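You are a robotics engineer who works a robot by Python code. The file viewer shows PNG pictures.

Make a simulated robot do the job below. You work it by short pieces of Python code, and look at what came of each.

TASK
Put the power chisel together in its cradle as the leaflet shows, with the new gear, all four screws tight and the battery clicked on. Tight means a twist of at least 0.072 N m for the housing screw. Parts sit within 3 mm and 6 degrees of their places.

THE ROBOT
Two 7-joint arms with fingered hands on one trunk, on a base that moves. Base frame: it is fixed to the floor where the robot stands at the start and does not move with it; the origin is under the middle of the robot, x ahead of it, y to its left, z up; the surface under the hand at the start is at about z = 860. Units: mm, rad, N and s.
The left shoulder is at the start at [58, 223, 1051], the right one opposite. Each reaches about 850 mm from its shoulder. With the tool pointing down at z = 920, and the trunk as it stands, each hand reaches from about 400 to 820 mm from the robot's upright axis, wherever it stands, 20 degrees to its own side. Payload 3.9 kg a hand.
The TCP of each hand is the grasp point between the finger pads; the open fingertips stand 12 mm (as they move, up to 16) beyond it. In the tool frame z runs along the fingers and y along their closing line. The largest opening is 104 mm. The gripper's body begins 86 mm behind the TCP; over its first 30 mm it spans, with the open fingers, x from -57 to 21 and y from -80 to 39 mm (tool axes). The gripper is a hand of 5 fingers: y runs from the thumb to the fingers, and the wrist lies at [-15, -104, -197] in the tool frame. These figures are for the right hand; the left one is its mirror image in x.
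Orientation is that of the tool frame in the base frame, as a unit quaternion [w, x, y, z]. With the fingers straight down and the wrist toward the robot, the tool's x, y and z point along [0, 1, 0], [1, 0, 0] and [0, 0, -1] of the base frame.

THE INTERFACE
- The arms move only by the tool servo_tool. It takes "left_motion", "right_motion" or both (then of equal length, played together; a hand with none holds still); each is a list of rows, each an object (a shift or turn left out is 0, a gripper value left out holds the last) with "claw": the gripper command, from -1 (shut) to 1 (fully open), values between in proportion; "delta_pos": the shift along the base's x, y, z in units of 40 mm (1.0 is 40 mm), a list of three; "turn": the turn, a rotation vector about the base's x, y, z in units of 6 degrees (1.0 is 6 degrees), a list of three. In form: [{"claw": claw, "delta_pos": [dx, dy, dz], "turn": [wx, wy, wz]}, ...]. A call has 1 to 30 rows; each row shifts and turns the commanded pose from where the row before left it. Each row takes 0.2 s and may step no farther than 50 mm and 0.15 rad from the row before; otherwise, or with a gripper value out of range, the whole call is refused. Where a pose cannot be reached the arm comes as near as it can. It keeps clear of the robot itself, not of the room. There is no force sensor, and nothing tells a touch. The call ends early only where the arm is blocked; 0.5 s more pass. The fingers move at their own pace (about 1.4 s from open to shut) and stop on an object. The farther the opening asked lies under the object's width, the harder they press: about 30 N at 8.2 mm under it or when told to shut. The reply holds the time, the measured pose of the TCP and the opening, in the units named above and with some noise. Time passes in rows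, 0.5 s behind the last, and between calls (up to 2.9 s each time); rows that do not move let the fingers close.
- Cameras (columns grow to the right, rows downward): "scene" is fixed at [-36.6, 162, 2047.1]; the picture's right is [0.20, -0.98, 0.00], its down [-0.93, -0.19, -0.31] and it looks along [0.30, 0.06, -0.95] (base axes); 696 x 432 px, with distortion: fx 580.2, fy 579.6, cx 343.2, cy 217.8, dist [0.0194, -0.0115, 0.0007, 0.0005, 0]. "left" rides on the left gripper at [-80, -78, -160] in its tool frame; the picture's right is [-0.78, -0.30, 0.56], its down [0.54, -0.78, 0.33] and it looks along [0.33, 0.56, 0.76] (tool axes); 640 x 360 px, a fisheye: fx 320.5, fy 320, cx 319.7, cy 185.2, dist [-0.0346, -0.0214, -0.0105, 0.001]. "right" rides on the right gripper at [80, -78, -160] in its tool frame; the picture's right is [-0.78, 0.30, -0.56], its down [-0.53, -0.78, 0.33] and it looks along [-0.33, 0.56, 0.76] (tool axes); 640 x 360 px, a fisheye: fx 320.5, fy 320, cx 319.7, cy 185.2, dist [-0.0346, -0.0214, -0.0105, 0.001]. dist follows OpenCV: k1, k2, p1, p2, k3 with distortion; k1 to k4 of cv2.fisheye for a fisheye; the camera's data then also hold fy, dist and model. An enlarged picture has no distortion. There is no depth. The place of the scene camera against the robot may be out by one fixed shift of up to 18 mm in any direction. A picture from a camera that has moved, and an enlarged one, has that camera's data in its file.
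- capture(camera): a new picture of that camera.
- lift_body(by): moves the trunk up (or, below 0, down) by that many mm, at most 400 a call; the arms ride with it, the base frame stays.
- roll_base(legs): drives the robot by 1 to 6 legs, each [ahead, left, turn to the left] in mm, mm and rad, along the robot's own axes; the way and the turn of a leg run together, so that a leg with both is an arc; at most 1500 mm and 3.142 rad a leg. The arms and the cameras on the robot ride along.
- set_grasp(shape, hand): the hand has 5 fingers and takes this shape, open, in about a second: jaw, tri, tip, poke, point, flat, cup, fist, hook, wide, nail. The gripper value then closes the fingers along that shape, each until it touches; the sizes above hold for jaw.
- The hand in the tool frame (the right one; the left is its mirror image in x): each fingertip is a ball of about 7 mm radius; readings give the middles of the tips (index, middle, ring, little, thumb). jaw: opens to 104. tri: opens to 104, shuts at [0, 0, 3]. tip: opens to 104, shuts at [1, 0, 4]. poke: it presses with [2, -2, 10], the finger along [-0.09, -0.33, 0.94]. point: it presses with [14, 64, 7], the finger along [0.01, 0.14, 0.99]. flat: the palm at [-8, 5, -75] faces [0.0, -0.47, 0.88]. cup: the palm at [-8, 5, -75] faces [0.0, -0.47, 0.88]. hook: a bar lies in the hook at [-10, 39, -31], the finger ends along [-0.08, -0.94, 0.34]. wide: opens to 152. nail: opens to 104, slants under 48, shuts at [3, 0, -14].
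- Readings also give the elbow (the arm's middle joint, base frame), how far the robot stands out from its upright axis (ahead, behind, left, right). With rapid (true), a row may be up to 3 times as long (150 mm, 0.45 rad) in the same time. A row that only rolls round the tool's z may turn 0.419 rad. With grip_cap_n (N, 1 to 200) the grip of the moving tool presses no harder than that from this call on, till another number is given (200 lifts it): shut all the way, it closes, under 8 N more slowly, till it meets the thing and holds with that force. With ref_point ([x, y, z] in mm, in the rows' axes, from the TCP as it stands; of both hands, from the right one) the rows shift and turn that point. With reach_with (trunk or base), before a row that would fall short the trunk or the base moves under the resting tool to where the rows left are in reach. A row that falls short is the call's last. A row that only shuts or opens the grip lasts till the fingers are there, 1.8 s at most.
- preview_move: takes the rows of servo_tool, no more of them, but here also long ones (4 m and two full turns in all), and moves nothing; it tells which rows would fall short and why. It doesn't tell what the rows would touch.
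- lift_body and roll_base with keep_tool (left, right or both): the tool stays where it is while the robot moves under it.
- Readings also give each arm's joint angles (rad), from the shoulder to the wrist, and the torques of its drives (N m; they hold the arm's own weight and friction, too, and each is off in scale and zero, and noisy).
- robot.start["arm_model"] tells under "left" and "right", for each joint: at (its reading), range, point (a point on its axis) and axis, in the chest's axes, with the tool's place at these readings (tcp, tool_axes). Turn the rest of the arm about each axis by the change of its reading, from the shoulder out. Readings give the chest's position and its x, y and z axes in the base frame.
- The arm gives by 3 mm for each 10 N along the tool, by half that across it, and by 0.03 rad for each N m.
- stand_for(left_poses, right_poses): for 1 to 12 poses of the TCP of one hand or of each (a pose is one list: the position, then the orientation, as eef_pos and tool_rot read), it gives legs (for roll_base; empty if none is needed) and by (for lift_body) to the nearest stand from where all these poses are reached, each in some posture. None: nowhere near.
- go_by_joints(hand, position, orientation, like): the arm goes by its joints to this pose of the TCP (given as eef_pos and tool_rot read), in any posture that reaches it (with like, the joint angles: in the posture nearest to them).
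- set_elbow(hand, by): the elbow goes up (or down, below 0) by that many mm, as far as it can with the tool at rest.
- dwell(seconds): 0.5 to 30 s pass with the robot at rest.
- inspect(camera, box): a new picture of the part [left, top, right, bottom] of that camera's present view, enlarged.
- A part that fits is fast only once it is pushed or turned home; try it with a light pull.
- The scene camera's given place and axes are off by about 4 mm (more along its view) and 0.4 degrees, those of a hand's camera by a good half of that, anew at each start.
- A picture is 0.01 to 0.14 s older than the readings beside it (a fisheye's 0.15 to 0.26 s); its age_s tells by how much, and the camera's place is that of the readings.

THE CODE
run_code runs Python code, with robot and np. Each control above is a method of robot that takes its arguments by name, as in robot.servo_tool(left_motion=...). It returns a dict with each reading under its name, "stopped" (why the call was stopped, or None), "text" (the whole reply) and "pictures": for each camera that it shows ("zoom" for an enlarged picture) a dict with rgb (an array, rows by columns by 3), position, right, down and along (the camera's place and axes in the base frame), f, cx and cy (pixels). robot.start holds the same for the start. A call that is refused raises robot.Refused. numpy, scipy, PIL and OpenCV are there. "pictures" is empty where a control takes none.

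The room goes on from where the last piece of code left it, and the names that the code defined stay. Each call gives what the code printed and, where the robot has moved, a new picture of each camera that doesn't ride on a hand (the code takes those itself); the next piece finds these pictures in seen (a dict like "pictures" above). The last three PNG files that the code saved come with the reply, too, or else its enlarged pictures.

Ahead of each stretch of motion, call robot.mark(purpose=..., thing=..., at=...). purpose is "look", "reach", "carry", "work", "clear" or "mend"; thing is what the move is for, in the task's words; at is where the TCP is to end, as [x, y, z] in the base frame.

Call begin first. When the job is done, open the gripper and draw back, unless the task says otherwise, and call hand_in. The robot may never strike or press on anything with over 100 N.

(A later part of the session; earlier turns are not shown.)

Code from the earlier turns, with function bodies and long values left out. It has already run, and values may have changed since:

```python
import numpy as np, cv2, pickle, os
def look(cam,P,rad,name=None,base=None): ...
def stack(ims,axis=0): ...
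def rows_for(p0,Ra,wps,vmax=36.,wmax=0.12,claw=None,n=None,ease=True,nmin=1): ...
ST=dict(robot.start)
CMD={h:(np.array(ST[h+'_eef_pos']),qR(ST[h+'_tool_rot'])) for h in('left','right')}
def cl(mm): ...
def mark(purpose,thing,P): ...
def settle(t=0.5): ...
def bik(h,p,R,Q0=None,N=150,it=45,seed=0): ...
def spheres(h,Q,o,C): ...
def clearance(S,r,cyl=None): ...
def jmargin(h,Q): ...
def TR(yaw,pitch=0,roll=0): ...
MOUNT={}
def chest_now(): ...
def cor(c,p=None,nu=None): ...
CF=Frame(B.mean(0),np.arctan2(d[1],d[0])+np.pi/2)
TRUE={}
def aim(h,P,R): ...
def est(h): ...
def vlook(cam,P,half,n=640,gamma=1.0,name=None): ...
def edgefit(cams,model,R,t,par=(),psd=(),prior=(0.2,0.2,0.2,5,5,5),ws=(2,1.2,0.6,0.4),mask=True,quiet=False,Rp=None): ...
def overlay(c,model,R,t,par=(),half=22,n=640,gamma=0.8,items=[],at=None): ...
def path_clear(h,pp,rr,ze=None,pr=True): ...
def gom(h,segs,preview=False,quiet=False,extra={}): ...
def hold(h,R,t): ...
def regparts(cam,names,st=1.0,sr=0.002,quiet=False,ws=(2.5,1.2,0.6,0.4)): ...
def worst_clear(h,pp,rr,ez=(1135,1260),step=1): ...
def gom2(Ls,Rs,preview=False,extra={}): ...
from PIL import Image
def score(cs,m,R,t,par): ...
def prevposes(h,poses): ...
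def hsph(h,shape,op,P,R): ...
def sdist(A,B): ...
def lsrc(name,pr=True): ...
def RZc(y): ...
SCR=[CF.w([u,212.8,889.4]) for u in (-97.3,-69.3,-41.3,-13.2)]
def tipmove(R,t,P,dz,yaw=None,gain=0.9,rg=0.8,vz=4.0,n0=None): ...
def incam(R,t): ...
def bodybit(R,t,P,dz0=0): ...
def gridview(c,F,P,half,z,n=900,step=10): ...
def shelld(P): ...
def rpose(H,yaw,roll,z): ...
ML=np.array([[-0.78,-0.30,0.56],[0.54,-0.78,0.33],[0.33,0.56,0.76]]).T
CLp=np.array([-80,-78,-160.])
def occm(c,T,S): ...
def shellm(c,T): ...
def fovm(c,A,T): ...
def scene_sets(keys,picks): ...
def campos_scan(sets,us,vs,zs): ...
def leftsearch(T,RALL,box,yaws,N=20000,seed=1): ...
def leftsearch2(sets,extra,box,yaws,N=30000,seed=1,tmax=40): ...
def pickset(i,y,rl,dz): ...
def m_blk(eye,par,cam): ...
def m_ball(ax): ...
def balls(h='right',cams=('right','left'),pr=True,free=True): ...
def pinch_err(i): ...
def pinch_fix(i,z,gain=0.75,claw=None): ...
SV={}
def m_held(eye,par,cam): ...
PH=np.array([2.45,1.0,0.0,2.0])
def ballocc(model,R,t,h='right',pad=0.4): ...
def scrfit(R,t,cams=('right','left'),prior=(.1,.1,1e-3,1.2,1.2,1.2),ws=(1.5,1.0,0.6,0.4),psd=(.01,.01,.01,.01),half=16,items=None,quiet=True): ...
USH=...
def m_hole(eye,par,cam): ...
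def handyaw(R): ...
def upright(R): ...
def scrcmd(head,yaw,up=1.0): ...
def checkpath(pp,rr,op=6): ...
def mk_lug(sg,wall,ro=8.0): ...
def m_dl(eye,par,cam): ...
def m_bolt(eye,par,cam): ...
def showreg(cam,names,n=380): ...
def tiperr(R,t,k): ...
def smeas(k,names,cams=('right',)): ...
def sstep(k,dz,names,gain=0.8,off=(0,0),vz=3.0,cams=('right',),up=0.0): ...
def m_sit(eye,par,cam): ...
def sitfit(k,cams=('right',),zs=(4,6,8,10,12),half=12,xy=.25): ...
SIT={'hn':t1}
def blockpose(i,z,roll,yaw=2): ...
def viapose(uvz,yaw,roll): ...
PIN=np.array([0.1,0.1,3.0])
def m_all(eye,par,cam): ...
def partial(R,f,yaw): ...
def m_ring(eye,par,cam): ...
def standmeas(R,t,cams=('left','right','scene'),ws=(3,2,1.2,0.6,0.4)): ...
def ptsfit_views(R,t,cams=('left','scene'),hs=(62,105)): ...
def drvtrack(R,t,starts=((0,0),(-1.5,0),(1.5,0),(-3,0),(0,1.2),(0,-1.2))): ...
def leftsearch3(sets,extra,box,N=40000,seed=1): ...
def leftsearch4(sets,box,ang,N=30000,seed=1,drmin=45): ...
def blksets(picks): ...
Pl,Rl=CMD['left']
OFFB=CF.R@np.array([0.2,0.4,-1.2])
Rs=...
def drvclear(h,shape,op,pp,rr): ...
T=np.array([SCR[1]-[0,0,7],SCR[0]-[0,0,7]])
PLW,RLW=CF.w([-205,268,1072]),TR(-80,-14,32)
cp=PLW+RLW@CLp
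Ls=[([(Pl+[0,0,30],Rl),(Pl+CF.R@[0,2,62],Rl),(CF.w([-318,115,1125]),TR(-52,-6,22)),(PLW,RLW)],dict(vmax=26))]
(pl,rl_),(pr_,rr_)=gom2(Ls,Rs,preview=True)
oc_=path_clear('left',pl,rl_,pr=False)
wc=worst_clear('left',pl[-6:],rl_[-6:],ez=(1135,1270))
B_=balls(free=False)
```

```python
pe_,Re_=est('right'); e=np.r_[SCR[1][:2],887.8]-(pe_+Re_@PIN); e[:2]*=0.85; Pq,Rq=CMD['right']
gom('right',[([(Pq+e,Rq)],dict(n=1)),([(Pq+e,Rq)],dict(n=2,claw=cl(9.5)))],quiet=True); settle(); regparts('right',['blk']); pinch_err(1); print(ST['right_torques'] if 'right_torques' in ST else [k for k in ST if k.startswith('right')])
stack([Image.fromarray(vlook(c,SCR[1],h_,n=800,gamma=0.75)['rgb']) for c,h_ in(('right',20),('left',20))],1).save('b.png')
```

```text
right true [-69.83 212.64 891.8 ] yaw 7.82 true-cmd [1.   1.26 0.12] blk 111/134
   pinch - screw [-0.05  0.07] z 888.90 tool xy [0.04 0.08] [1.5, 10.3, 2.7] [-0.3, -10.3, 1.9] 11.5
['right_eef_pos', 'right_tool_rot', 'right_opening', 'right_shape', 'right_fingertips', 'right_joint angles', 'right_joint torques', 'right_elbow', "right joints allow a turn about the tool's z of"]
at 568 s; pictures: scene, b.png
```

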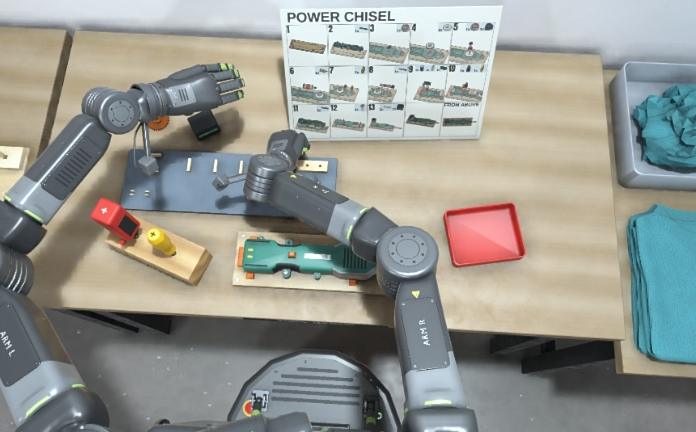

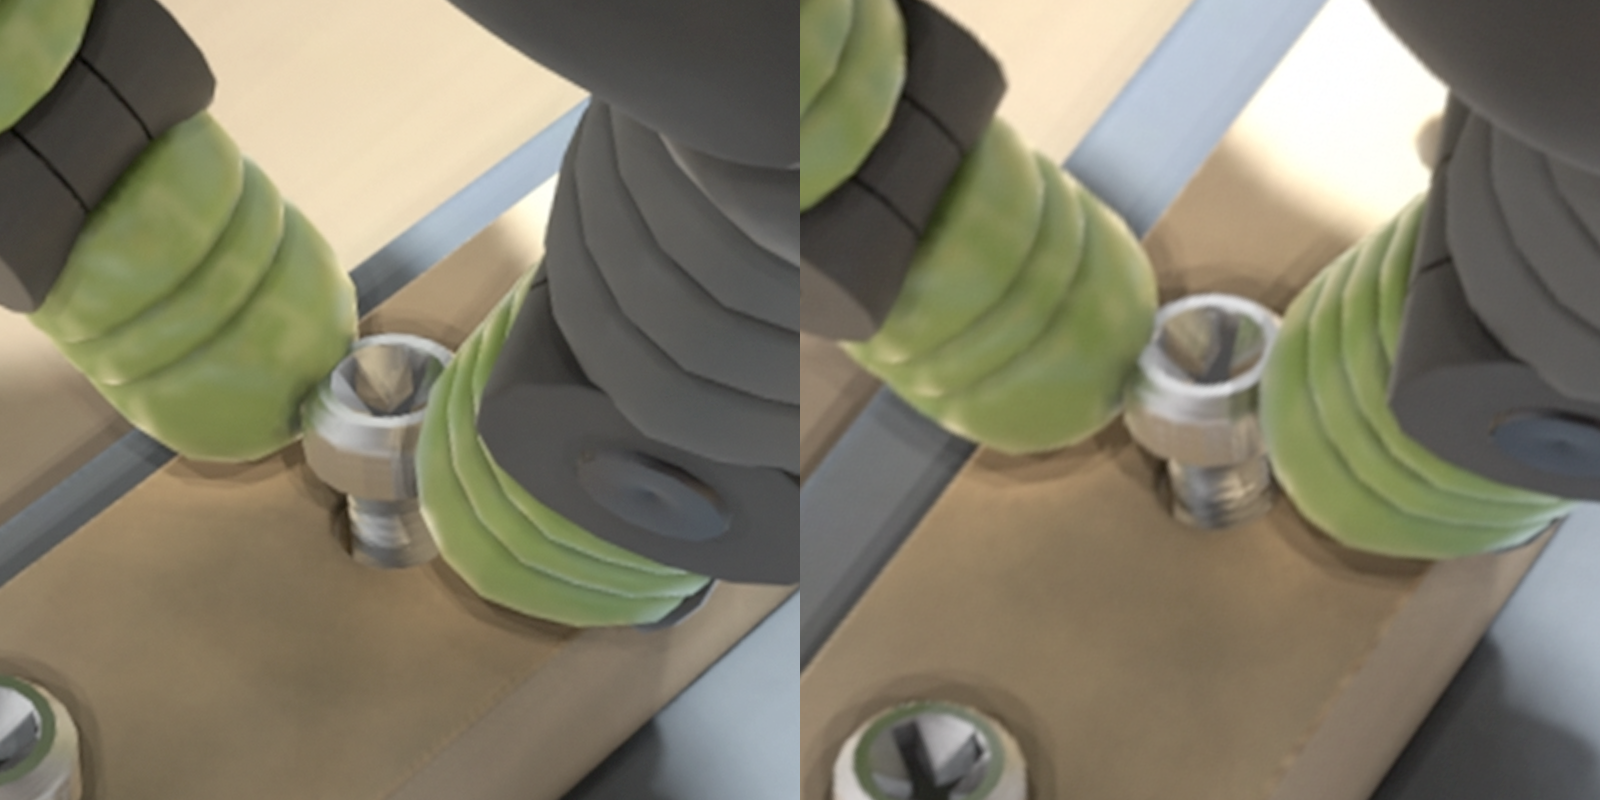

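```python
def headz(i,cam='right',z0=891,half=14):
    """head pose while the shank is still in the block: sideways place is known"""
    SV['depth']=z0-880.85; best=None; c=cor(look(cam,np.r_[SCR[i][:2],z0-5],half*1.2))
    for z in(z0-1.2,z0,z0+1.2):
        t=np.r_[SCR[i][:2],z]; m=ballocc2(m_held,CF.R,t)
        Ra,ta,pa=edgefit([c],m,CF.R,t,PH,psd=[.01]*4,prior=(.03,.03,1e-3,.15,.15,2),ws=(1.5,1.0,0.6,0.4),quiet=True); sc=score([c],m,Ra,ta,pa)
        if best is None or sc>best[0]: best=(sc,Ra,ta,pa,m)
    sc,Ra,ta,pa,m=best; pe_,Re_=est('right'); F=np.array(ST['right_fingertips'])[[0,4]]@Re_.T+pe_
    print('   t %.1f head - block place'%ST['time'] if 'time' in ST else '   head - block place',CF.R.T@(ta-SCR[i]),'lean',np.degrees(-(CF.R.T@Ra[:,2])[:2]),'score %.0f'%sc,'| in tool',Re_.T@(ta-pe_),'| index',CF.R.T@(F[0]-ta),'thumb',CF.R.T@(F[1]-ta))
    overlay(c,m,Ra,ta,pa,half=half,n=800,at=ta-[0,0,5],gamma=0.75).save('a.png'); return Ra,ta
def ballocc2(model,R,t,h='right',pad=0.4):
    pe_,Re_=est(h); B=[]; F=np.array(ST[h+'_fingertips'])
    for c0,ax,r in((F[0],[0,0.42,-0.9],7.0),(F[4],[0,-0.22,-0.97],7.9)):
        for s_,dr in((0,0),(3,0.1),(6,0.2),(10,0.4),(15,1.0),(21,2.0)): B.append(np.r_[R.T@(pe_+Re_@(np.array(c0)+s_*np.array(ax))-t),r+dr])
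    B=np.array(B); memo={}
    def m(eye,par,cam):
        E=model(eye,par,cam); key=tuple(np.round(eye,3))
        if key not in memo: memo[key]=[occm(eye,e['P'],B)>pad for e in E]
        return [{k:(v[ok] if k in('P','T','N') else v) for k,v in e.items()} for e,ok in zip(E,memo[key]) if len(ok)==len(e['P']) and ok.sum()>1]
    return m
ballocc=ballocc2
Rs_,ts_=headz(1); print([k for k in ST if not k.startswith(('left','right'))]); print(ST['right_joint torques'])
```

```text
t 567.7 head - block place [-0.07  0.07  1.2 ] lean [-0.22  0.27] score 17 | in tool [-0.36  0.14  1.35] | index [-2.79  9.91 -1.53] thumb [  1.51 -10.32  -0.82]
['stopped', 'text', 'time', 'trunk travel left (down, up)', 'robot x, y, heading', 'stands out', 'chest position', 'chest axes', 'pictures', 'arm_model']
[16.28, -0.32, 4.72, 0.52, -0.88, -0.07, 0.05]
at 568 s; pictures: a.png
```

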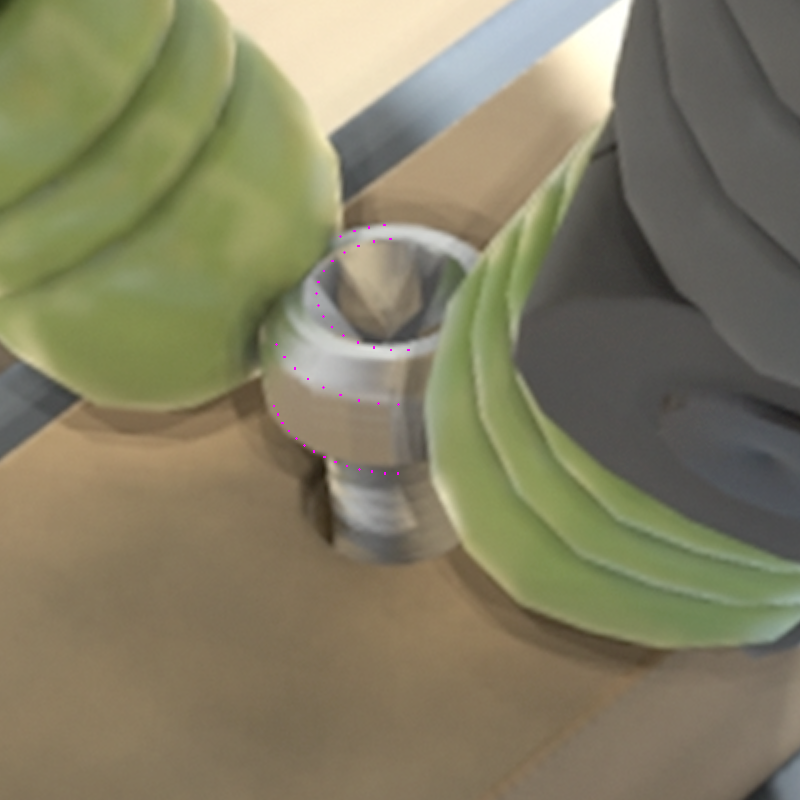

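```python
mark('carry','screw',CMD['right'][0]+[0,0,6])
Pq,Rq=CMD['right']
gom('right',[([(Pq+CF.R@[0.3,0,6.5],Rq)],dict(n=3))],quiet=True)
for j in range(3):
    settle(0.5 if j==0 else 1.0); regparts('right',['blk'],quiet=True); pinch_err(1); Rs_,ts_=headz(1,z0=894)
    if j==0: Image.open('a.png').save('b.png')
```

```text
pinch - screw [ 0.27 -0.27] z 894.42 tool xy [-0.22 -0.31] [0.9, 11.0, 3.8] [0.1, -10.4, 3.3] 9.5
   t 569.3 head - block place [ 0.1  -0.09  6.15] lean [ 1.93 -1.86] score 49 | in tool [-0.07  0.33  1.88] | index [-1.86 10.57 -1.83] thumb [  1.68 -10.56  -1.69]
   pinch - screw [0.39 0.05] z 893.91 tool xy [-0.37 -0.01] [0.9, 11.0, 3.8] [0.1, -10.4, 3.3] 6.7
   t 570.3 head - block place [ 0.04 -0.02  5.47] lean [ 0.95 -1.  ] score 51 | in tool [0.17 0.11 1.98] | index [-1.68 10.81 -1.66] thumb [  1.86 -10.31  -1.53]
   pinch - screw [0.53 0.09] z 893.91 tool xy [-0.52  0.01] [0.9, 11.0, 3.8] [0.1, -10.4, 3.3] 6.7
   t 571.3 head - block place [ 0.07 -0.05  5.63] lean [ 1.16 -1.05] score 50 | in tool [0.25 0.06 1.79] | index [-1.56 10.88 -1.82] thumb [  1.97 -10.25  -1.68]
at 571 s; pictures: scene, b.png, a.png
```

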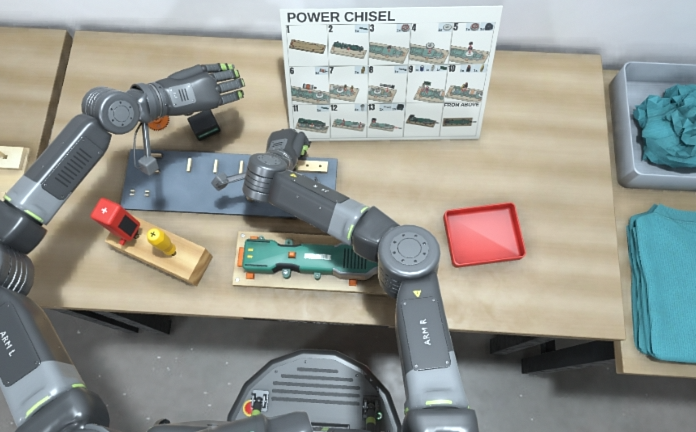

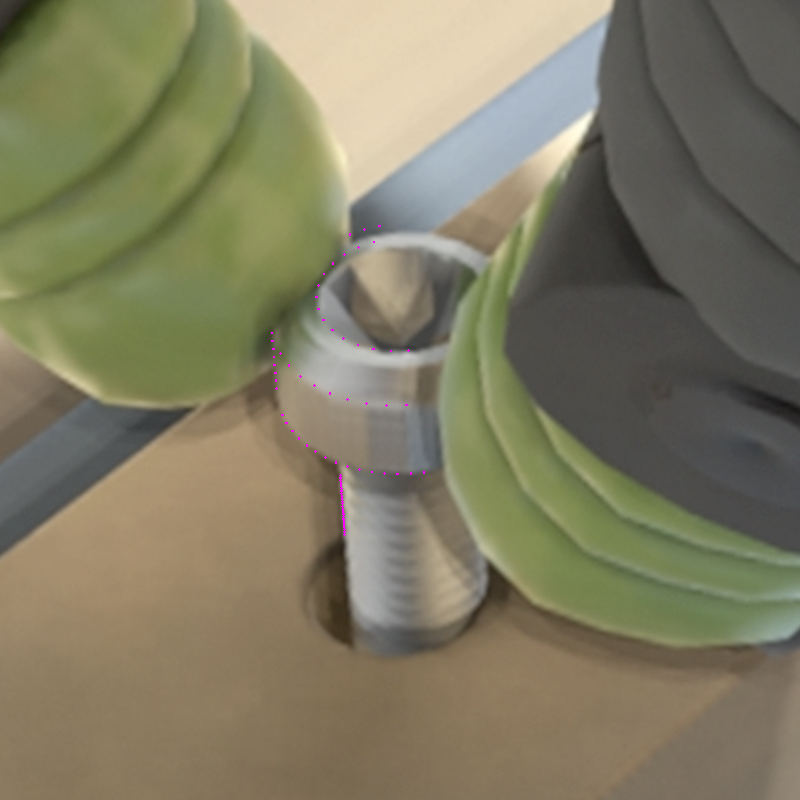

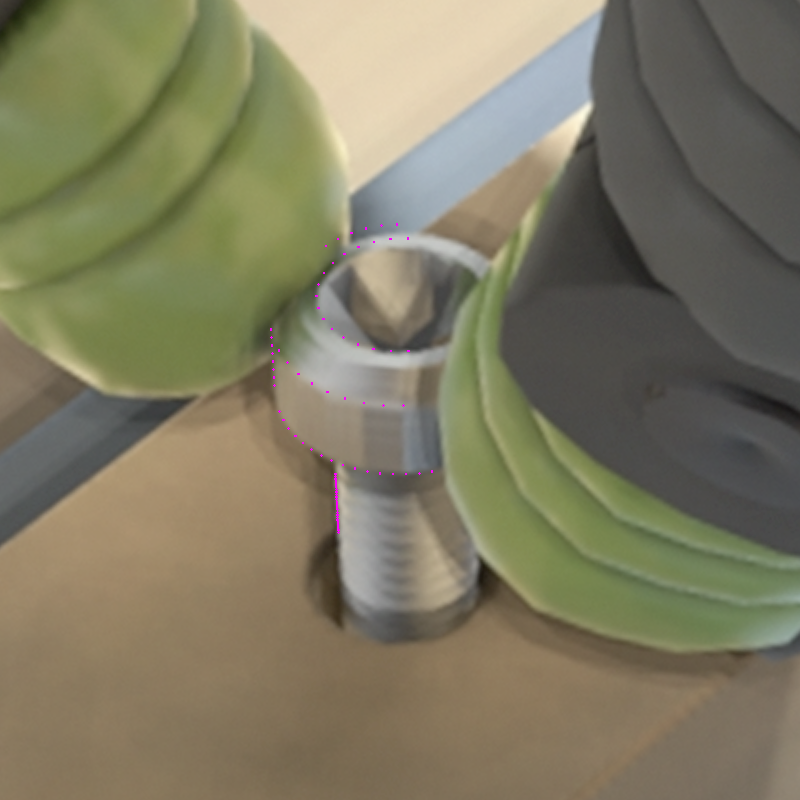

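```python
hold('right',Rs_,ts_); Pq,Rq=CMD['right']
segs=[([(Pq+CF.R@[-0.2,0,7],Rq),(Pq+CF.R@[-0.2,0,16],Rq),scrcmd(CF.w([-52,188,938]),14,0.3),scrcmd(CF.w([25,105,965]),44,0.6),scrcmd(CF.w([112,-2,968]),80,0.9),scrcmd(USH['nn']+CF.R@[0,-2,46],91,0.9),scrcmd(USH['nn']+CF.R@[0,-0.6,26.0],93,0.9)],dict(vmax=26))]
pr_,rr_=gom('right',segs,preview=True); oc_=path_clear('right',pr_,rr_,pr=False); checkpath(pr_,rr_); print(oc_[:,1].round(2),np.array([CF.l(p+r@PIN) for p,r in zip(pr_,rr_)]).round(0)[:4])
```

```text
16 rows: every row is in reach
shell [117. 127. 133. 134. 121. 108.  91.  73.  58.  43.  30.  23.  24.  22.  15.  10.   4.]
[0.33 0.34 0.42 0.53 0.64 0.75 0.74 0.63 0.54 0.47 0.41 0.36 0.33 0.31 0.31 0.35 0.37] [[-70. 212. 895.]
 [-70. 212. 908.]
 [-63. 200. 929.]
 [-49. 182. 941.]]
at 571 s; pictures: scene
```

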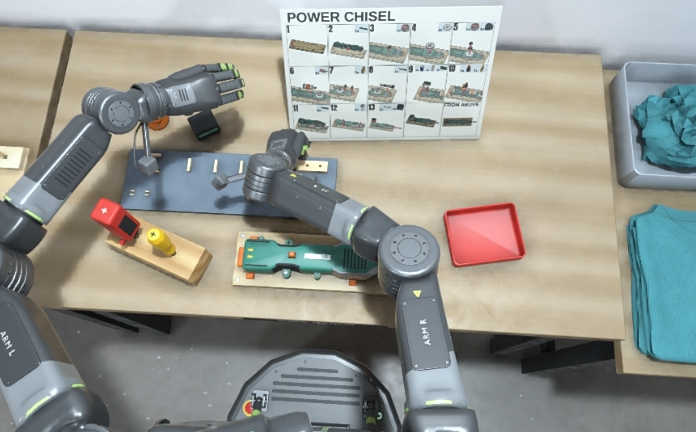

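```python
segs=[([(Pq+CF.R@[-0.2,0,10],Rq)],dict(n=2,ease=False)),([(Pq+CF.R@[-0.2,0,22],Rq)]+segs[0][0][2:],dict(vmax=26))]
mark('carry','screw',segs[-1][0][-1][0])
gom('right',segs,quiet=True)
NM=['Lnn','Ldn','boltFR','boltFL']
Rs_,ts_=smeas('nn',NM); print(ST['right_fingertips'],ST['right_opening'])
```

```text
head [131.11 -29.41 927.47] lean (tip toward u,v) deg [ 2.83 -2.32] | in tool [ 0.39 -0.14  2.01] [17.27 -5.35] score 75
   end - hole [ 0.89 -2.18  7.21]
[[1.3, 10.0, 4.5], [-8.1, -4.4, -47.9], [-24.9, -7.1, -57.4], [-36.3, -7.5, -63.6], [0.1, -10.4, 3.3]] 6.7
at 577 s; pictures: scene, a.png
```

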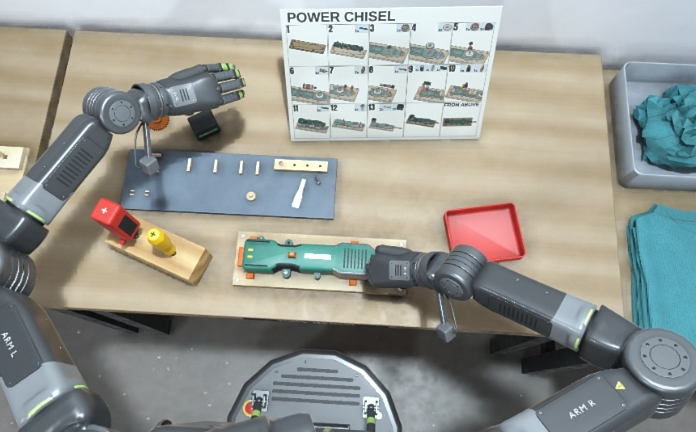

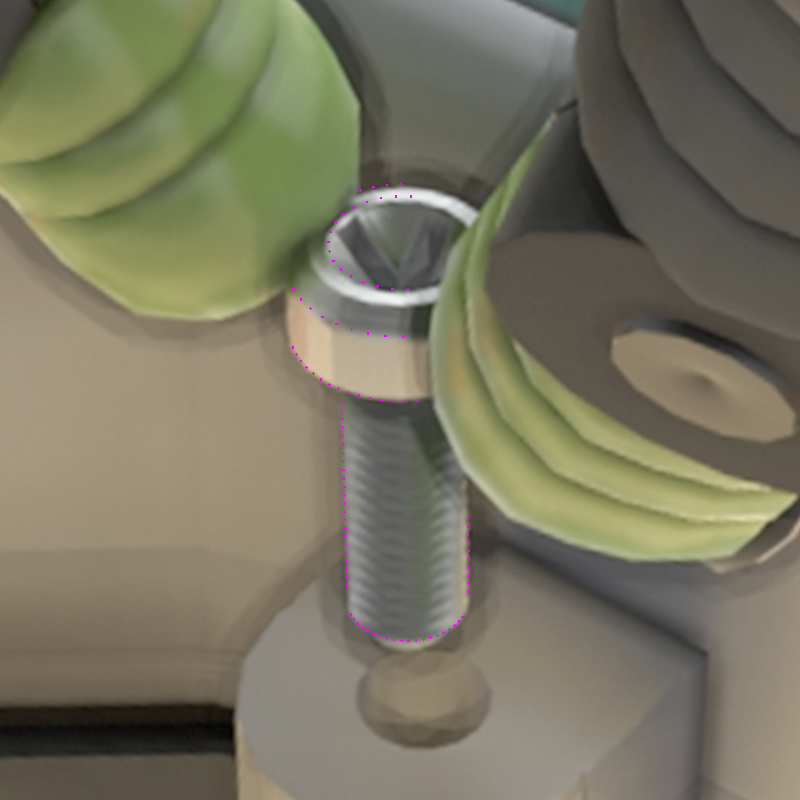

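```python
Rs_,ts_=sstep('nn',6.0,NM,gain=0.85,up=0.5); print(ST['right_fingertips'][0],ST['right_fingertips'][4])
```

```text
head [130.74 -28.31 921.19] lean (tip toward u,v) deg [ 2.15 -2.11] | in tool [ 0.39 -0.1   2.06] [18.11 -6.09] score 81
   end - hole [ 0.27 -1.01  0.92]
[1.3, 10.0, 4.5] [0.1, -10.4, 3.3]
at 578 s; pictures: scene, a.png
```

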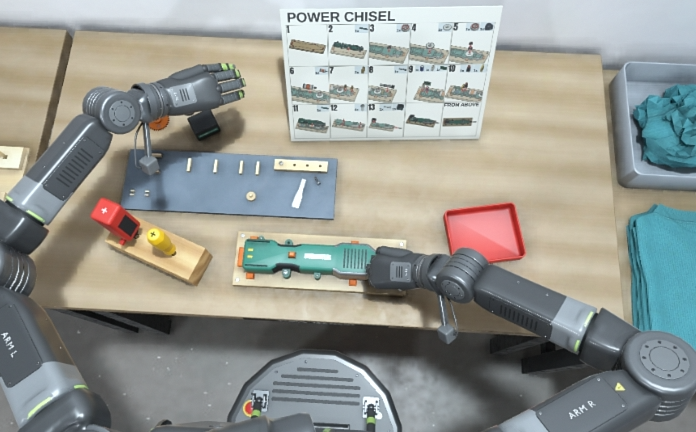

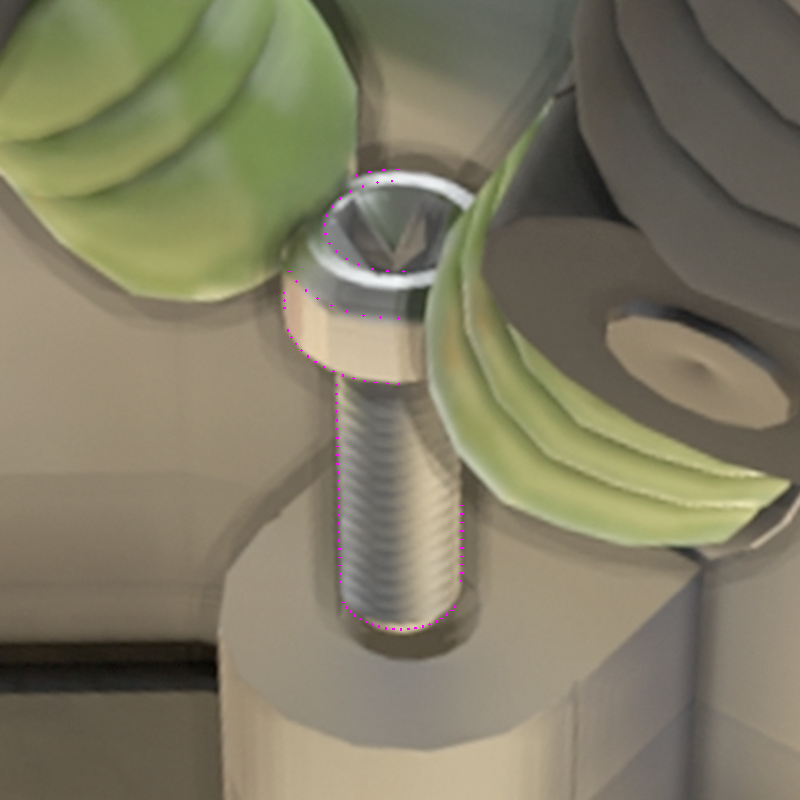

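```python
Rs_,ts_=sstep('nn',6.0,NM,gain=0.7,vz=2.0); print(ST['right_fingertips'][0],ST['right_fingertips'][4])
```

```text
head [130.32 -28.38 915.21] lean (tip toward u,v) deg [2.59 0.29] | in tool [ 0.41 -0.02  2.04] [15.79 -6.68] score 49
   end - hole [ 0.01 -0.23 -5.07]
[1.3, 10.0, 4.5] [0.1, -10.4, 3.3]
at 580 s; pictures: scene, a.png
```

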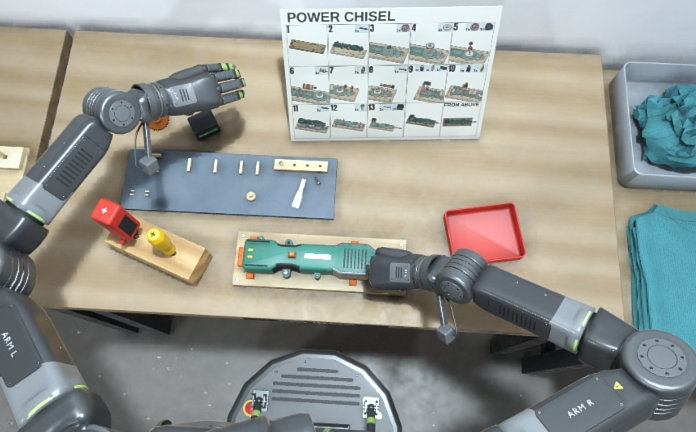

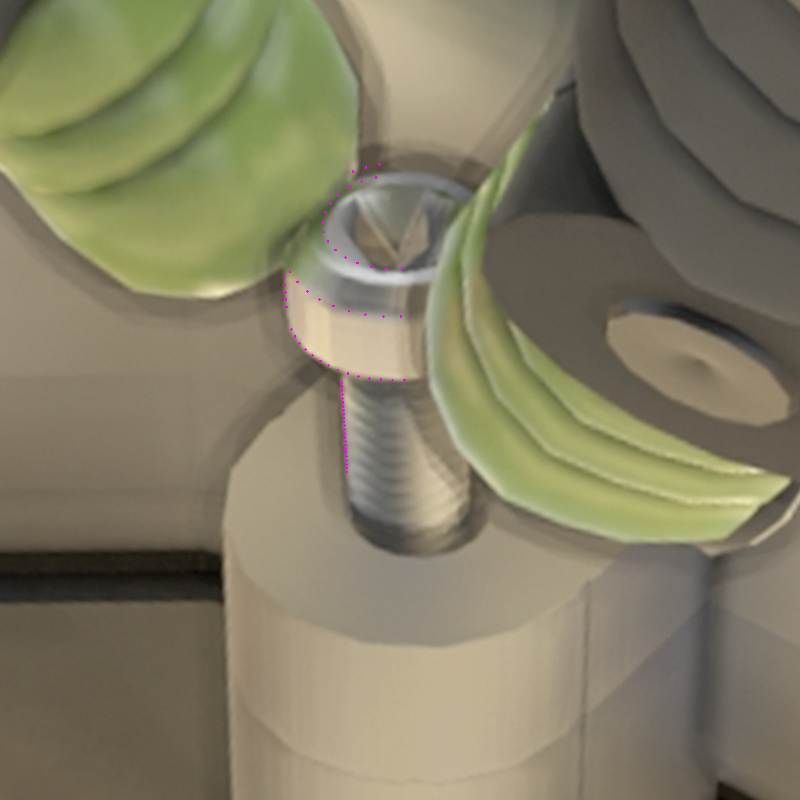

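```python
Pq,Rq=CMD['right']; P1=Pq+CF.R@[0.4,0,-3]
gom('right',[([(P1,Rq)],dict(n=1)),([(P1,Rq)],dict(n=2,claw=cl(15)))],quiet=True); settle(); regparts('right',NM,quiet=True)
SIT['nn']=sitfit('nn'); print(ST['right_fingertips'][0],ST['right_fingertips'][4])
def path_q(h,pp,rr,q,dch=(0,0,0)):
    o,C=chest_now(); o=o+CF.R@np.array(dch,float); out=[]
    for p,R in zip(pp,rr):
        Q=bik(h,C.T@(p-o),C.T@R,Q0=[q],it=25)
        if not len(Q): out.append((np.nan,)*3); continue
        q=Q[0]; S,r=spheres(h,q,o,C); out.append((clearance(S,r)[0],jmargin(h,q),S[0,5,2]))
    out=np.array(out); print('clr',out[:,0].round(0),'\nmargin',out[:,1].round(2),'\nelbow z',out[:,2].round(0),'\nq end',q); return out
wp=[viapose([-90,200,935],0,-16),viapose([10,130,965],-42,-16),viapose([120,45,965],-84,-16),viapose([131,28,922],-90,-16)]
_,pp,rr=rows_for(*blockpose(0,890,-16,4),wp,vmax=26); path_q('right',pp,rr,np.array([1.27,-0.07,-1.64,0.97,0.6,-1.23,1.06])); checkpath(pp,rr)
print(robot.start['arm_model']['right'].keys() if isinstance(robot.start['arm_model']['right'],dict) else '')
Pq,Rq=CMD['right']; prevposes('right',[(Pq+[0,0,45],Rq),viapose([25,105,955],42,-16),blockpose(0,908,-16,4)]+wp)
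```

```text
head top - hole [-0.21 -0.14  7.65] score 88
[0.7, 14.3, 4.4] [0.5, -14.4, 2.6]
clr [ 35.  43.  59.  74.  87. 102. 117. 132. 147.  nan  nan  nan  nan  nan  nan  nan  nan  nan  nan] 
margin [0.17 0.18 0.22 0.23 0.24 0.26 0.25 0.15 0.07  nan  nan  nan  nan  nan  nan  nan  nan  nan  nan] 
elbow z [1152. 1157. 1168. 1173. 1175. 1176. 1175. 1173. 1169.   nan   nan   nan   nan   nan   nan   nan   nan   nan   nan] 
q end [ 1.32 -0.04 -1.49  1.16  0.69 -1.94  1.63]
shell [120. 128. 144. 144. 139. 134. 125. 115. 105.  92.  78.  66.  56.  44.  35.  33.  18.   7.   2.]
dict_keys(['at', 'range', 'point', 'axis', 'slides', 'tcp', 'tool_axes'])
every row is in reach
right fingertips at the last pose, as now bent (base frame): [[272.0, 136.0, 922.0], [274.0, 156.0, 973.0], [260.0, 158.0, 986.0], [251.0, 158.0, 995.0], [267.0, 165.0, 922.0]]
at 581 s; pictures: scene, a.png
```

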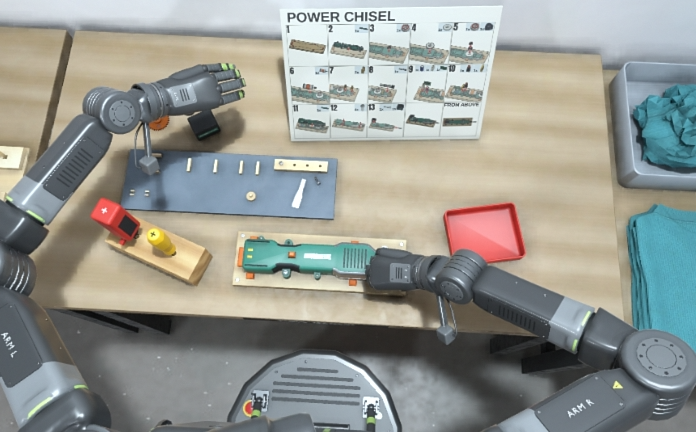

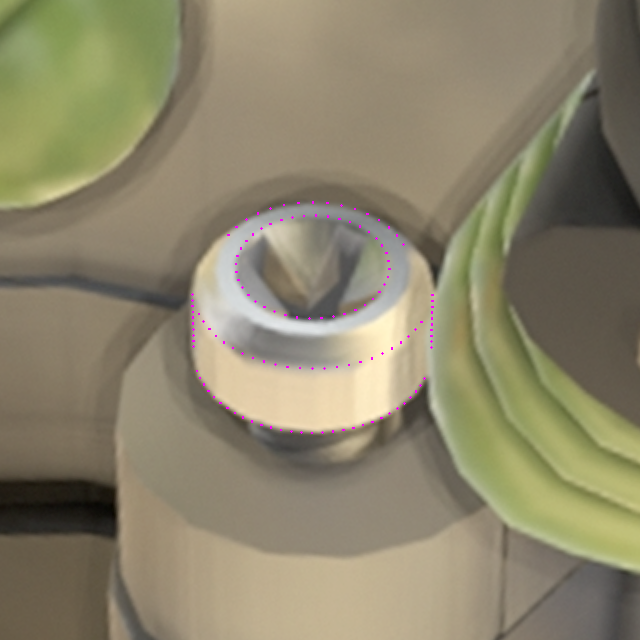

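```python
Pq,Rq=CMD['right']; OFFB=CF.R@np.array([0.7,1.0,-1.4])
segs=[([(Pq+CF.R@[0,-2,24],Rq),viapose([112,0,962],80,-16),viapose([10,105,955],42,-16),viapose([-88,198,928],12,-16),blockpose(0,908,-16,8),blockpose(0,890.5,-16,8)],dict(vmax=30))]
pr_,rr_=gom('right',segs,preview=True); oc_=path_clear('right',pr_,rr_,pr=False); checkpath(pr_,rr_,15); print(oc_[:,1].round(2),oc_[:,0].round(0))
SL_=hsph('left','jaw',72,*est('left')); print([round(float(sdist(SL_,hsph('right','tip',14,p,r)))) for p,r in zip(pr_,rr_)])
```

```text
16 rows: every row is in reach
shell [ -0.   3.   8.  16.  17.  16.  23.  37.  49.  65.  86. 101. 118. 130. 137. 127. 119.]
[0.4  0.37 0.32 0.32 0.34 0.37 0.42 0.48 0.57 0.67 0.78 0.66 0.54 0.42 0.28 0.22 0.21] [301. 307. 308. 292. 273. 253. 232. 210. 189. 167. 145. 123. 101.  78.  56.  42.  37.]
[369, 366, 355, 330, 310, 287, 263, 238, 209, 182, 155, 129, 106, 87, 72, 79, 85]
at 581 s; pictures: scene
```

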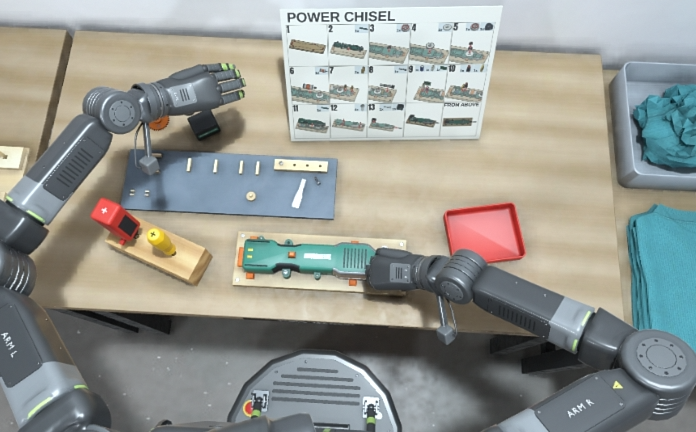

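```python
mark('reach','screw',pr_[-1])
gom('right',segs,quiet=True); settle(); TRUE['right']=(OFFB.copy(),np.eye(3))
regparts('right',['blk']); 
c=cor(look('right',SCR[0]-[0,0,3],14)); R1,t1,_=edgefit([c],m_sit,CF.R,SCR[0],[0],psd=[1],prior=(.01,.01,1e-3,.6,.6,.01),ws=(1.2,0.7,0.4),quiet=True); print('screw 0 moved by',CF.R.T@(t1-SCR[0])); 
overlay(c,m_sit,R1,t1,[0],half=22,n=800,at=SCR[0],gamma=0.75).save('a.png'); SCR0old=SCR[0].copy(); pinch_err(0)
```

```text
right true [-98.9  212.34 894.85] yaw 7.96 true-cmd [0.4  1.12 0.04] blk 131/149
screw 0 moved by [-0.74  0.03 -0.  ]
   pinch - screw [-0.29  0.12] z 891.94 tool xy [0.26 0.16] [0.7, 14.3, 4.4] [0.5, -14.4, 2.6] 16.1
at 586 s; pictures: scene, a.png
```

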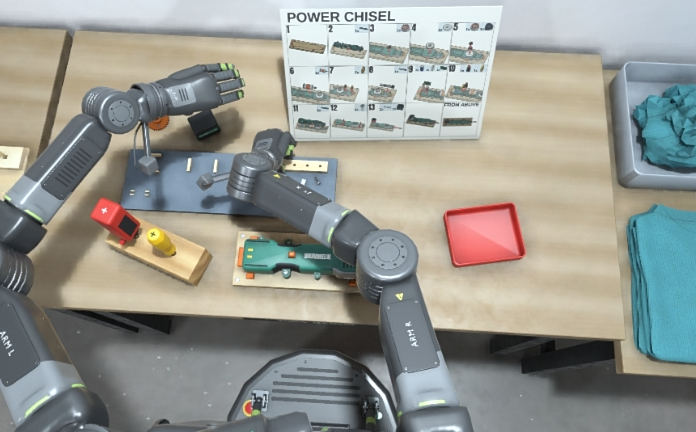

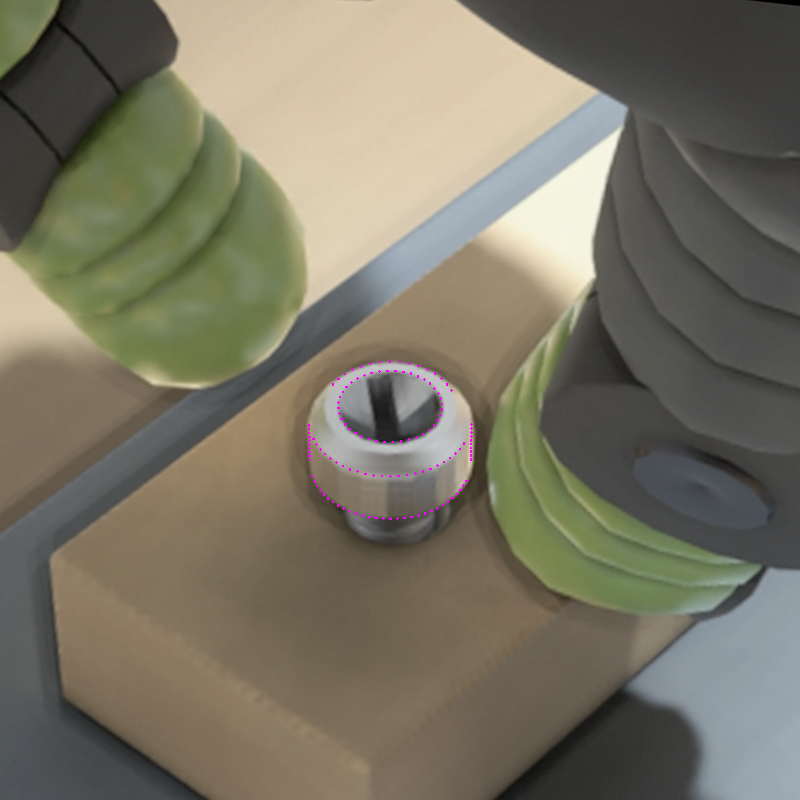

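```python
SCR[0]=t1.copy(); PIN=np.array([0.4,0.1,3.0]); pinch_err(0)
_=pinch_fix(0,888.9,gain=0.8)
Image.fromarray(vlook('right',SCR[0],20,n=800,gamma=0.75)['rgb']).save('a.png')
```

```text
pinch - screw [0.17 0.05] z 891.86 tool xy [-0.16  0.03] [0.7, 14.3, 4.4] [0.5, -14.4, 2.6] 16.1
   pinch - screw [-0.32  0.09] z 888.79 tool xy [0.29 0.13] [0.7, 14.3, 4.4] [0.5, -14.4, 2.6] 16.1
at 587 s; pictures: scene, a.png
```

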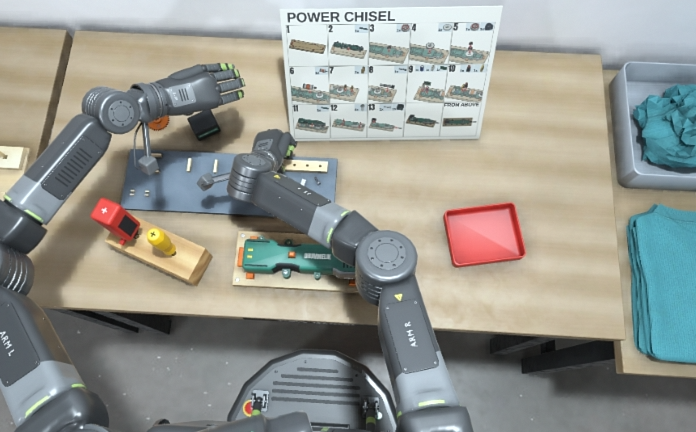

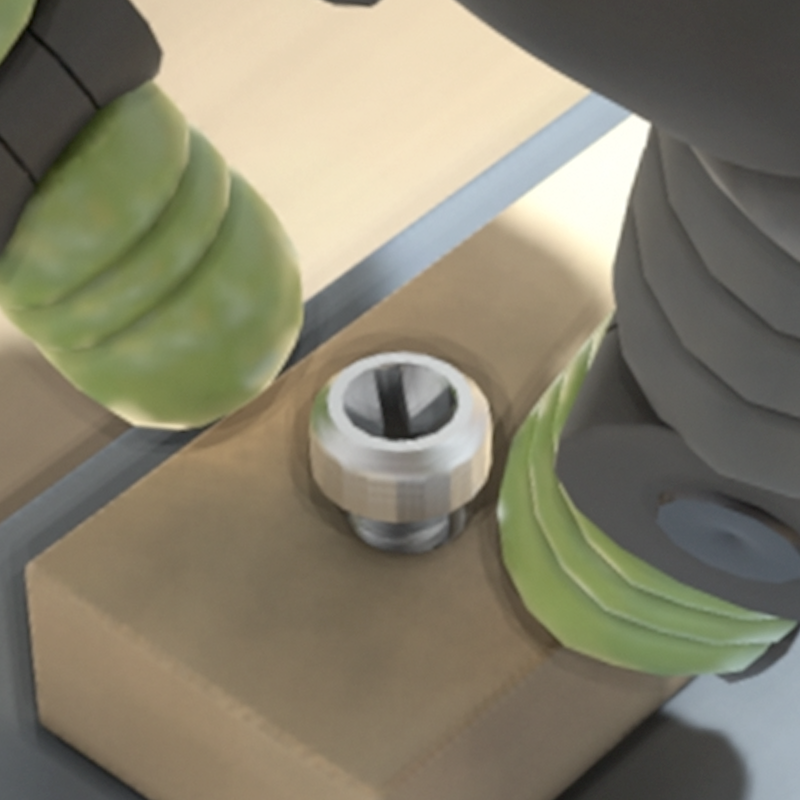

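```python
pe_,Re_=est('right'); e=np.r_[SCR[0][:2],887.7]-(pe_+Re_@PIN); e[:2]*=0.85; Pq,Rq=CMD['right']
gom('right',[([(Pq+e,Rq)],dict(n=1)),([(Pq+e,Rq)],dict(n=2,claw=cl(9.5)))],quiet=True); settle(); regparts('right',['blk']); pinch_err(0); Rs_,ts_=headz(0,z0=890.2)
```

```text
right true [-98.34 212.08 891.64] yaw 8.00 true-cmd [0.82 0.96 0.88] blk 125/149
   pinch - screw [ 0.73 -0.22] z 888.65 tool xy [-0.66 -0.32] [1.1, 11.7, 2.3] [0.4, -10.2, 2.0] 10.8
   t 589.2 head - block place [-0.09  0.09 -0.79] lean [-0.42  0.31] score 18 | in tool [1.15 0.52 2.84] | index [-1.65 11.04  0.8 ] thumb [  1.98 -10.57   0.76]
at 589 s; pictures: scene, a.png
```

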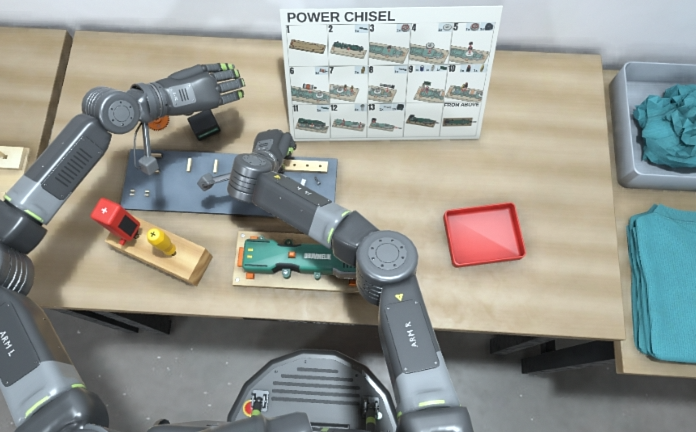

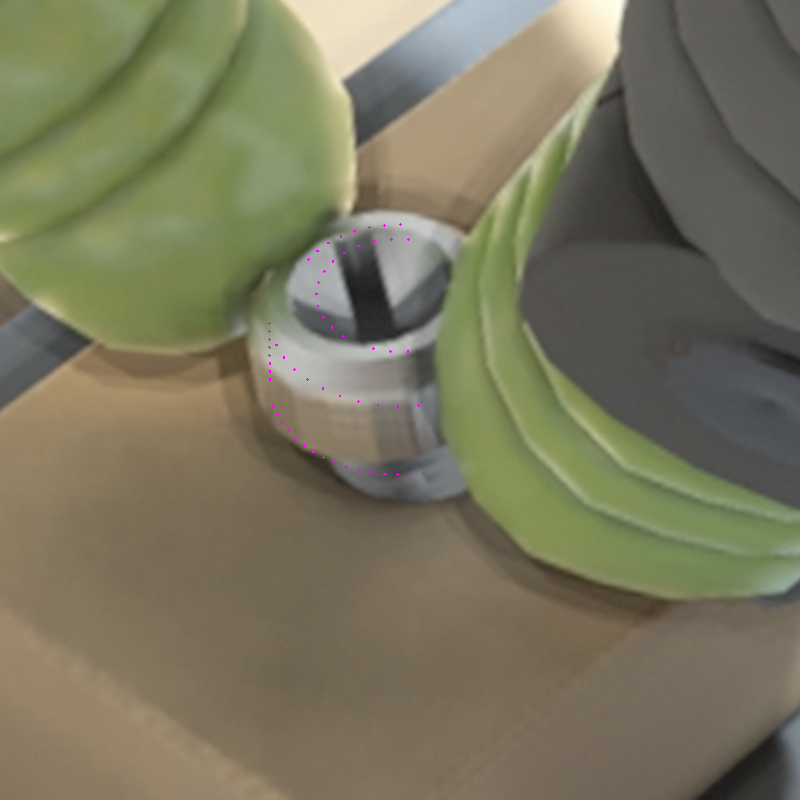

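```python
for k,yw in(('nf',-90),('nf',-93),('nf',-87),('hf',-90),('nn',93)):
    for rl in(0,-6,-10,-16):
        out=[]
        for h_ in(19,14,11):
            P_,R_=viapose(CF.l(USH[k])+[0,0,h_],yw,rl); S=hsph('right','tip',6.5,P_,R_); out.append((shelld(S[:,:3])-S[:,3]).min())
        P_,R_=viapose(CF.l(USH[k])+[0,0,20],yw,rl); cp=P_+R_@MOUNT['right'][1]
        print(k,yw,rl,'wall',np.round(out,1),'tip seen by',occm(cp,np.array([USH[k]+[0,0,2],USH[k]]),hsph('right','tip',6.5,P_,R_)).round(1),'hole-wall %.1f'%shelld(USH[k]+[0,0,10]))
```

```text
nf -90 0 wall [ 0.4 -0.4 -0.9] tip seen by [0.5 0.9] hole-wall 9.5
nf -90 -6 wall [0.6 0.3 0.1] tip seen by [2.  2.6] hole-wall 9.5
nf -90 -10 wall [0.6 0.6 0.6] tip seen by [3.  3.7] hole-wall 9.5
nf -90 -16 wall [0.6 0.6 0.6] tip seen by [4.4 5.3] hole-wall 9.5
nf -93 0 wall [ 1.   0.2 -0.3] tip seen by [0.5 0.9] hole-wall 9.5
nf -93 -6 wall [1.2 0.9 0.7] tip seen by [2.  2.6] hole-wall 9.5
nf -93 -10 wall [1.2 1.2 1.2] tip seen by [3.  3.7] hole-wall 9.5
nf -93 -16 wall [1.2 1.2 1.2] tip seen by [4.4 5.3] hole-wall 9.5
nf -87 0 wall [-0.1 -1.  -1.5] tip seen by [0.5 0.9] hole-wall 9.5
nf -87 -6 wall [ 0.  -0.3 -0.6] tip seen by [2.  2.6] hole-wall 9.5
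nf -87 -10 wall [ 0.  0. -0.] tip seen by [3.  3.7] hole-wall 9.5
nf -87 -16 wall [0. 0. 0.] tip seen by [4.4 5.3] hole-wall 9.5
hf -90 0 wall [ 0.5 -0.1 -0.5] tip seen by [0.5 0.9] hole-wall 9.0
hf -90 -6 wall [0.6 0.5 0.4] tip seen by [2.  2.6] hole-wall 9.0
hf -90 -10 wall [0.6 0.6 0.6] tip seen by [3.  3.7] hole-wall 9.0
hf -90 -16 wall [0.6 0.6 0.6] tip seen by [4.4 5.3] hole-wall 9.0
nn 93 0 wall [1.1 0.7 0.4] tip seen by [0.5 0.9] hole-wall 9.5
nn 93 -6 wall [1.1 1.1 1.1] tip seen by [2.  2.6] hole-wall 9.5
nn 93 -10 wall [1.1 1.1 1.1] tip seen by [3.  3.7] hole-wall 9.5
nn 93 -16 wall [1.1 1.1 1.1] tip seen by [4.4 5.3] hole-wall 9.5
at 589 s; pictures: none, as the robot has not moved
```

```python
TRUE['right']=(CF.R@np.array([0.5,1.0,-0.3]),TRUE['right'][1])
R1=TR(5,-1.5,0); P1,R1=aim('right',np.r_[SCR[0][:2],889.6]-R1@PIN,R1); Pq,Rq=CMD['right']
mark('mend','screw',P1)
gom('right',[([(Pq+[0,0,1.0],Rq)],dict(n=1,claw=cl(16))),([(P1,R1)],dict(n=4))],quiet=True); settle(); regparts('right',['blk'])
c=cor(look('right',SCR[0]-[0,0,3],14)); R1,t1,_=edgefit([c],ballocc2(m_sit,CF.R,SCR[0]),CF.R,SCR[0],[0],psd=[1],prior=(.01,.01,1e-3,.6,.6,.01),ws=(1.2,0.7,0.4),quiet=True); print('screw 0 moved by',CF.R.T@(t1-SCR[0])); 
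overlay(c,m_sit,R1,t1,[0],half=20,n=800,at=SCR[0],gamma=0.75).save('a.png'); SCR[0]=t1.copy(); _=pinch_err(0)
```

```text
right true [-98.12 212.55 892.86] yaw 4.76 true-cmd [ 0.6   1.16 -0.04] blk 124/132
screw 0 moved by [-0.11 -0.55 -0.  ]
   pinch - screw [0.21 0.72] z 889.86 tool xy [-0.27  0.7 ] [-0.3, 15.1, 4.8] [0.5, -16.3, 2.9] 15.8
at 591 s; pictures: scene, a.png
```

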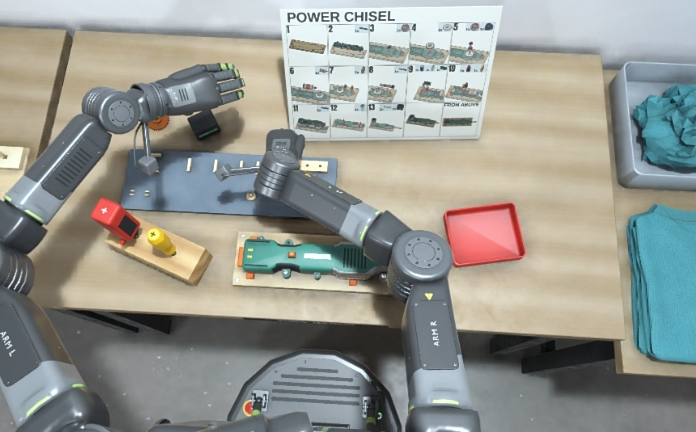

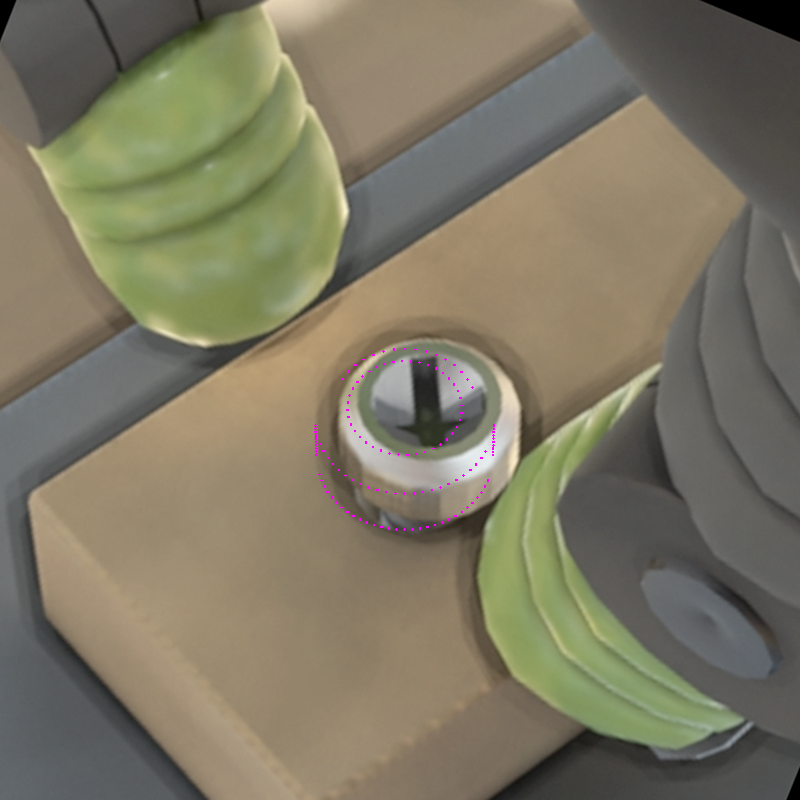

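```python
def headxy(P,cam='right',half=14,rng=1.2):
    c=cor(look(cam,P-[0,0,3],half)); best=None; m=ballocc2(m_sit,CF.R,P)
    for du in(-rng,0,rng):
        for dv in(-rng,0,rng):
            R1,t1,_=edgefit([c],m,CF.R,P+CF.R@[du,dv,0],[0],psd=[1],prior=(.03,.03,1e-3,1,1,.01),ws=(1.0,0.6,0.4),quiet=True); sc=score([c],m,R1,t1,[0])
            if best is None or sc>best[0]: best=(sc,R1,t1)
    sc,R1,t1=best; print('   head',CF.l(t1),'score %.0f'%sc); overlay(c,m,R1,t1,[0],half=20,n=800,at=P,gamma=0.75).save('a.png'); return t1
SCR[0]=headxy(SCR0old); _=pinch_err(0); print(CF.l(SCR0old))
```

```text
head [-97.49 211.6  889.4 ] score 74
   pinch - screw [-1.04  1.1 ] z 889.86 tool xy [0.95 1.19] [-0.3, 15.1, 4.8] [0.5, -16.3, 2.9] 15.8
[-97.9 212.5 889.4]
at 591 s; pictures: a.png
```

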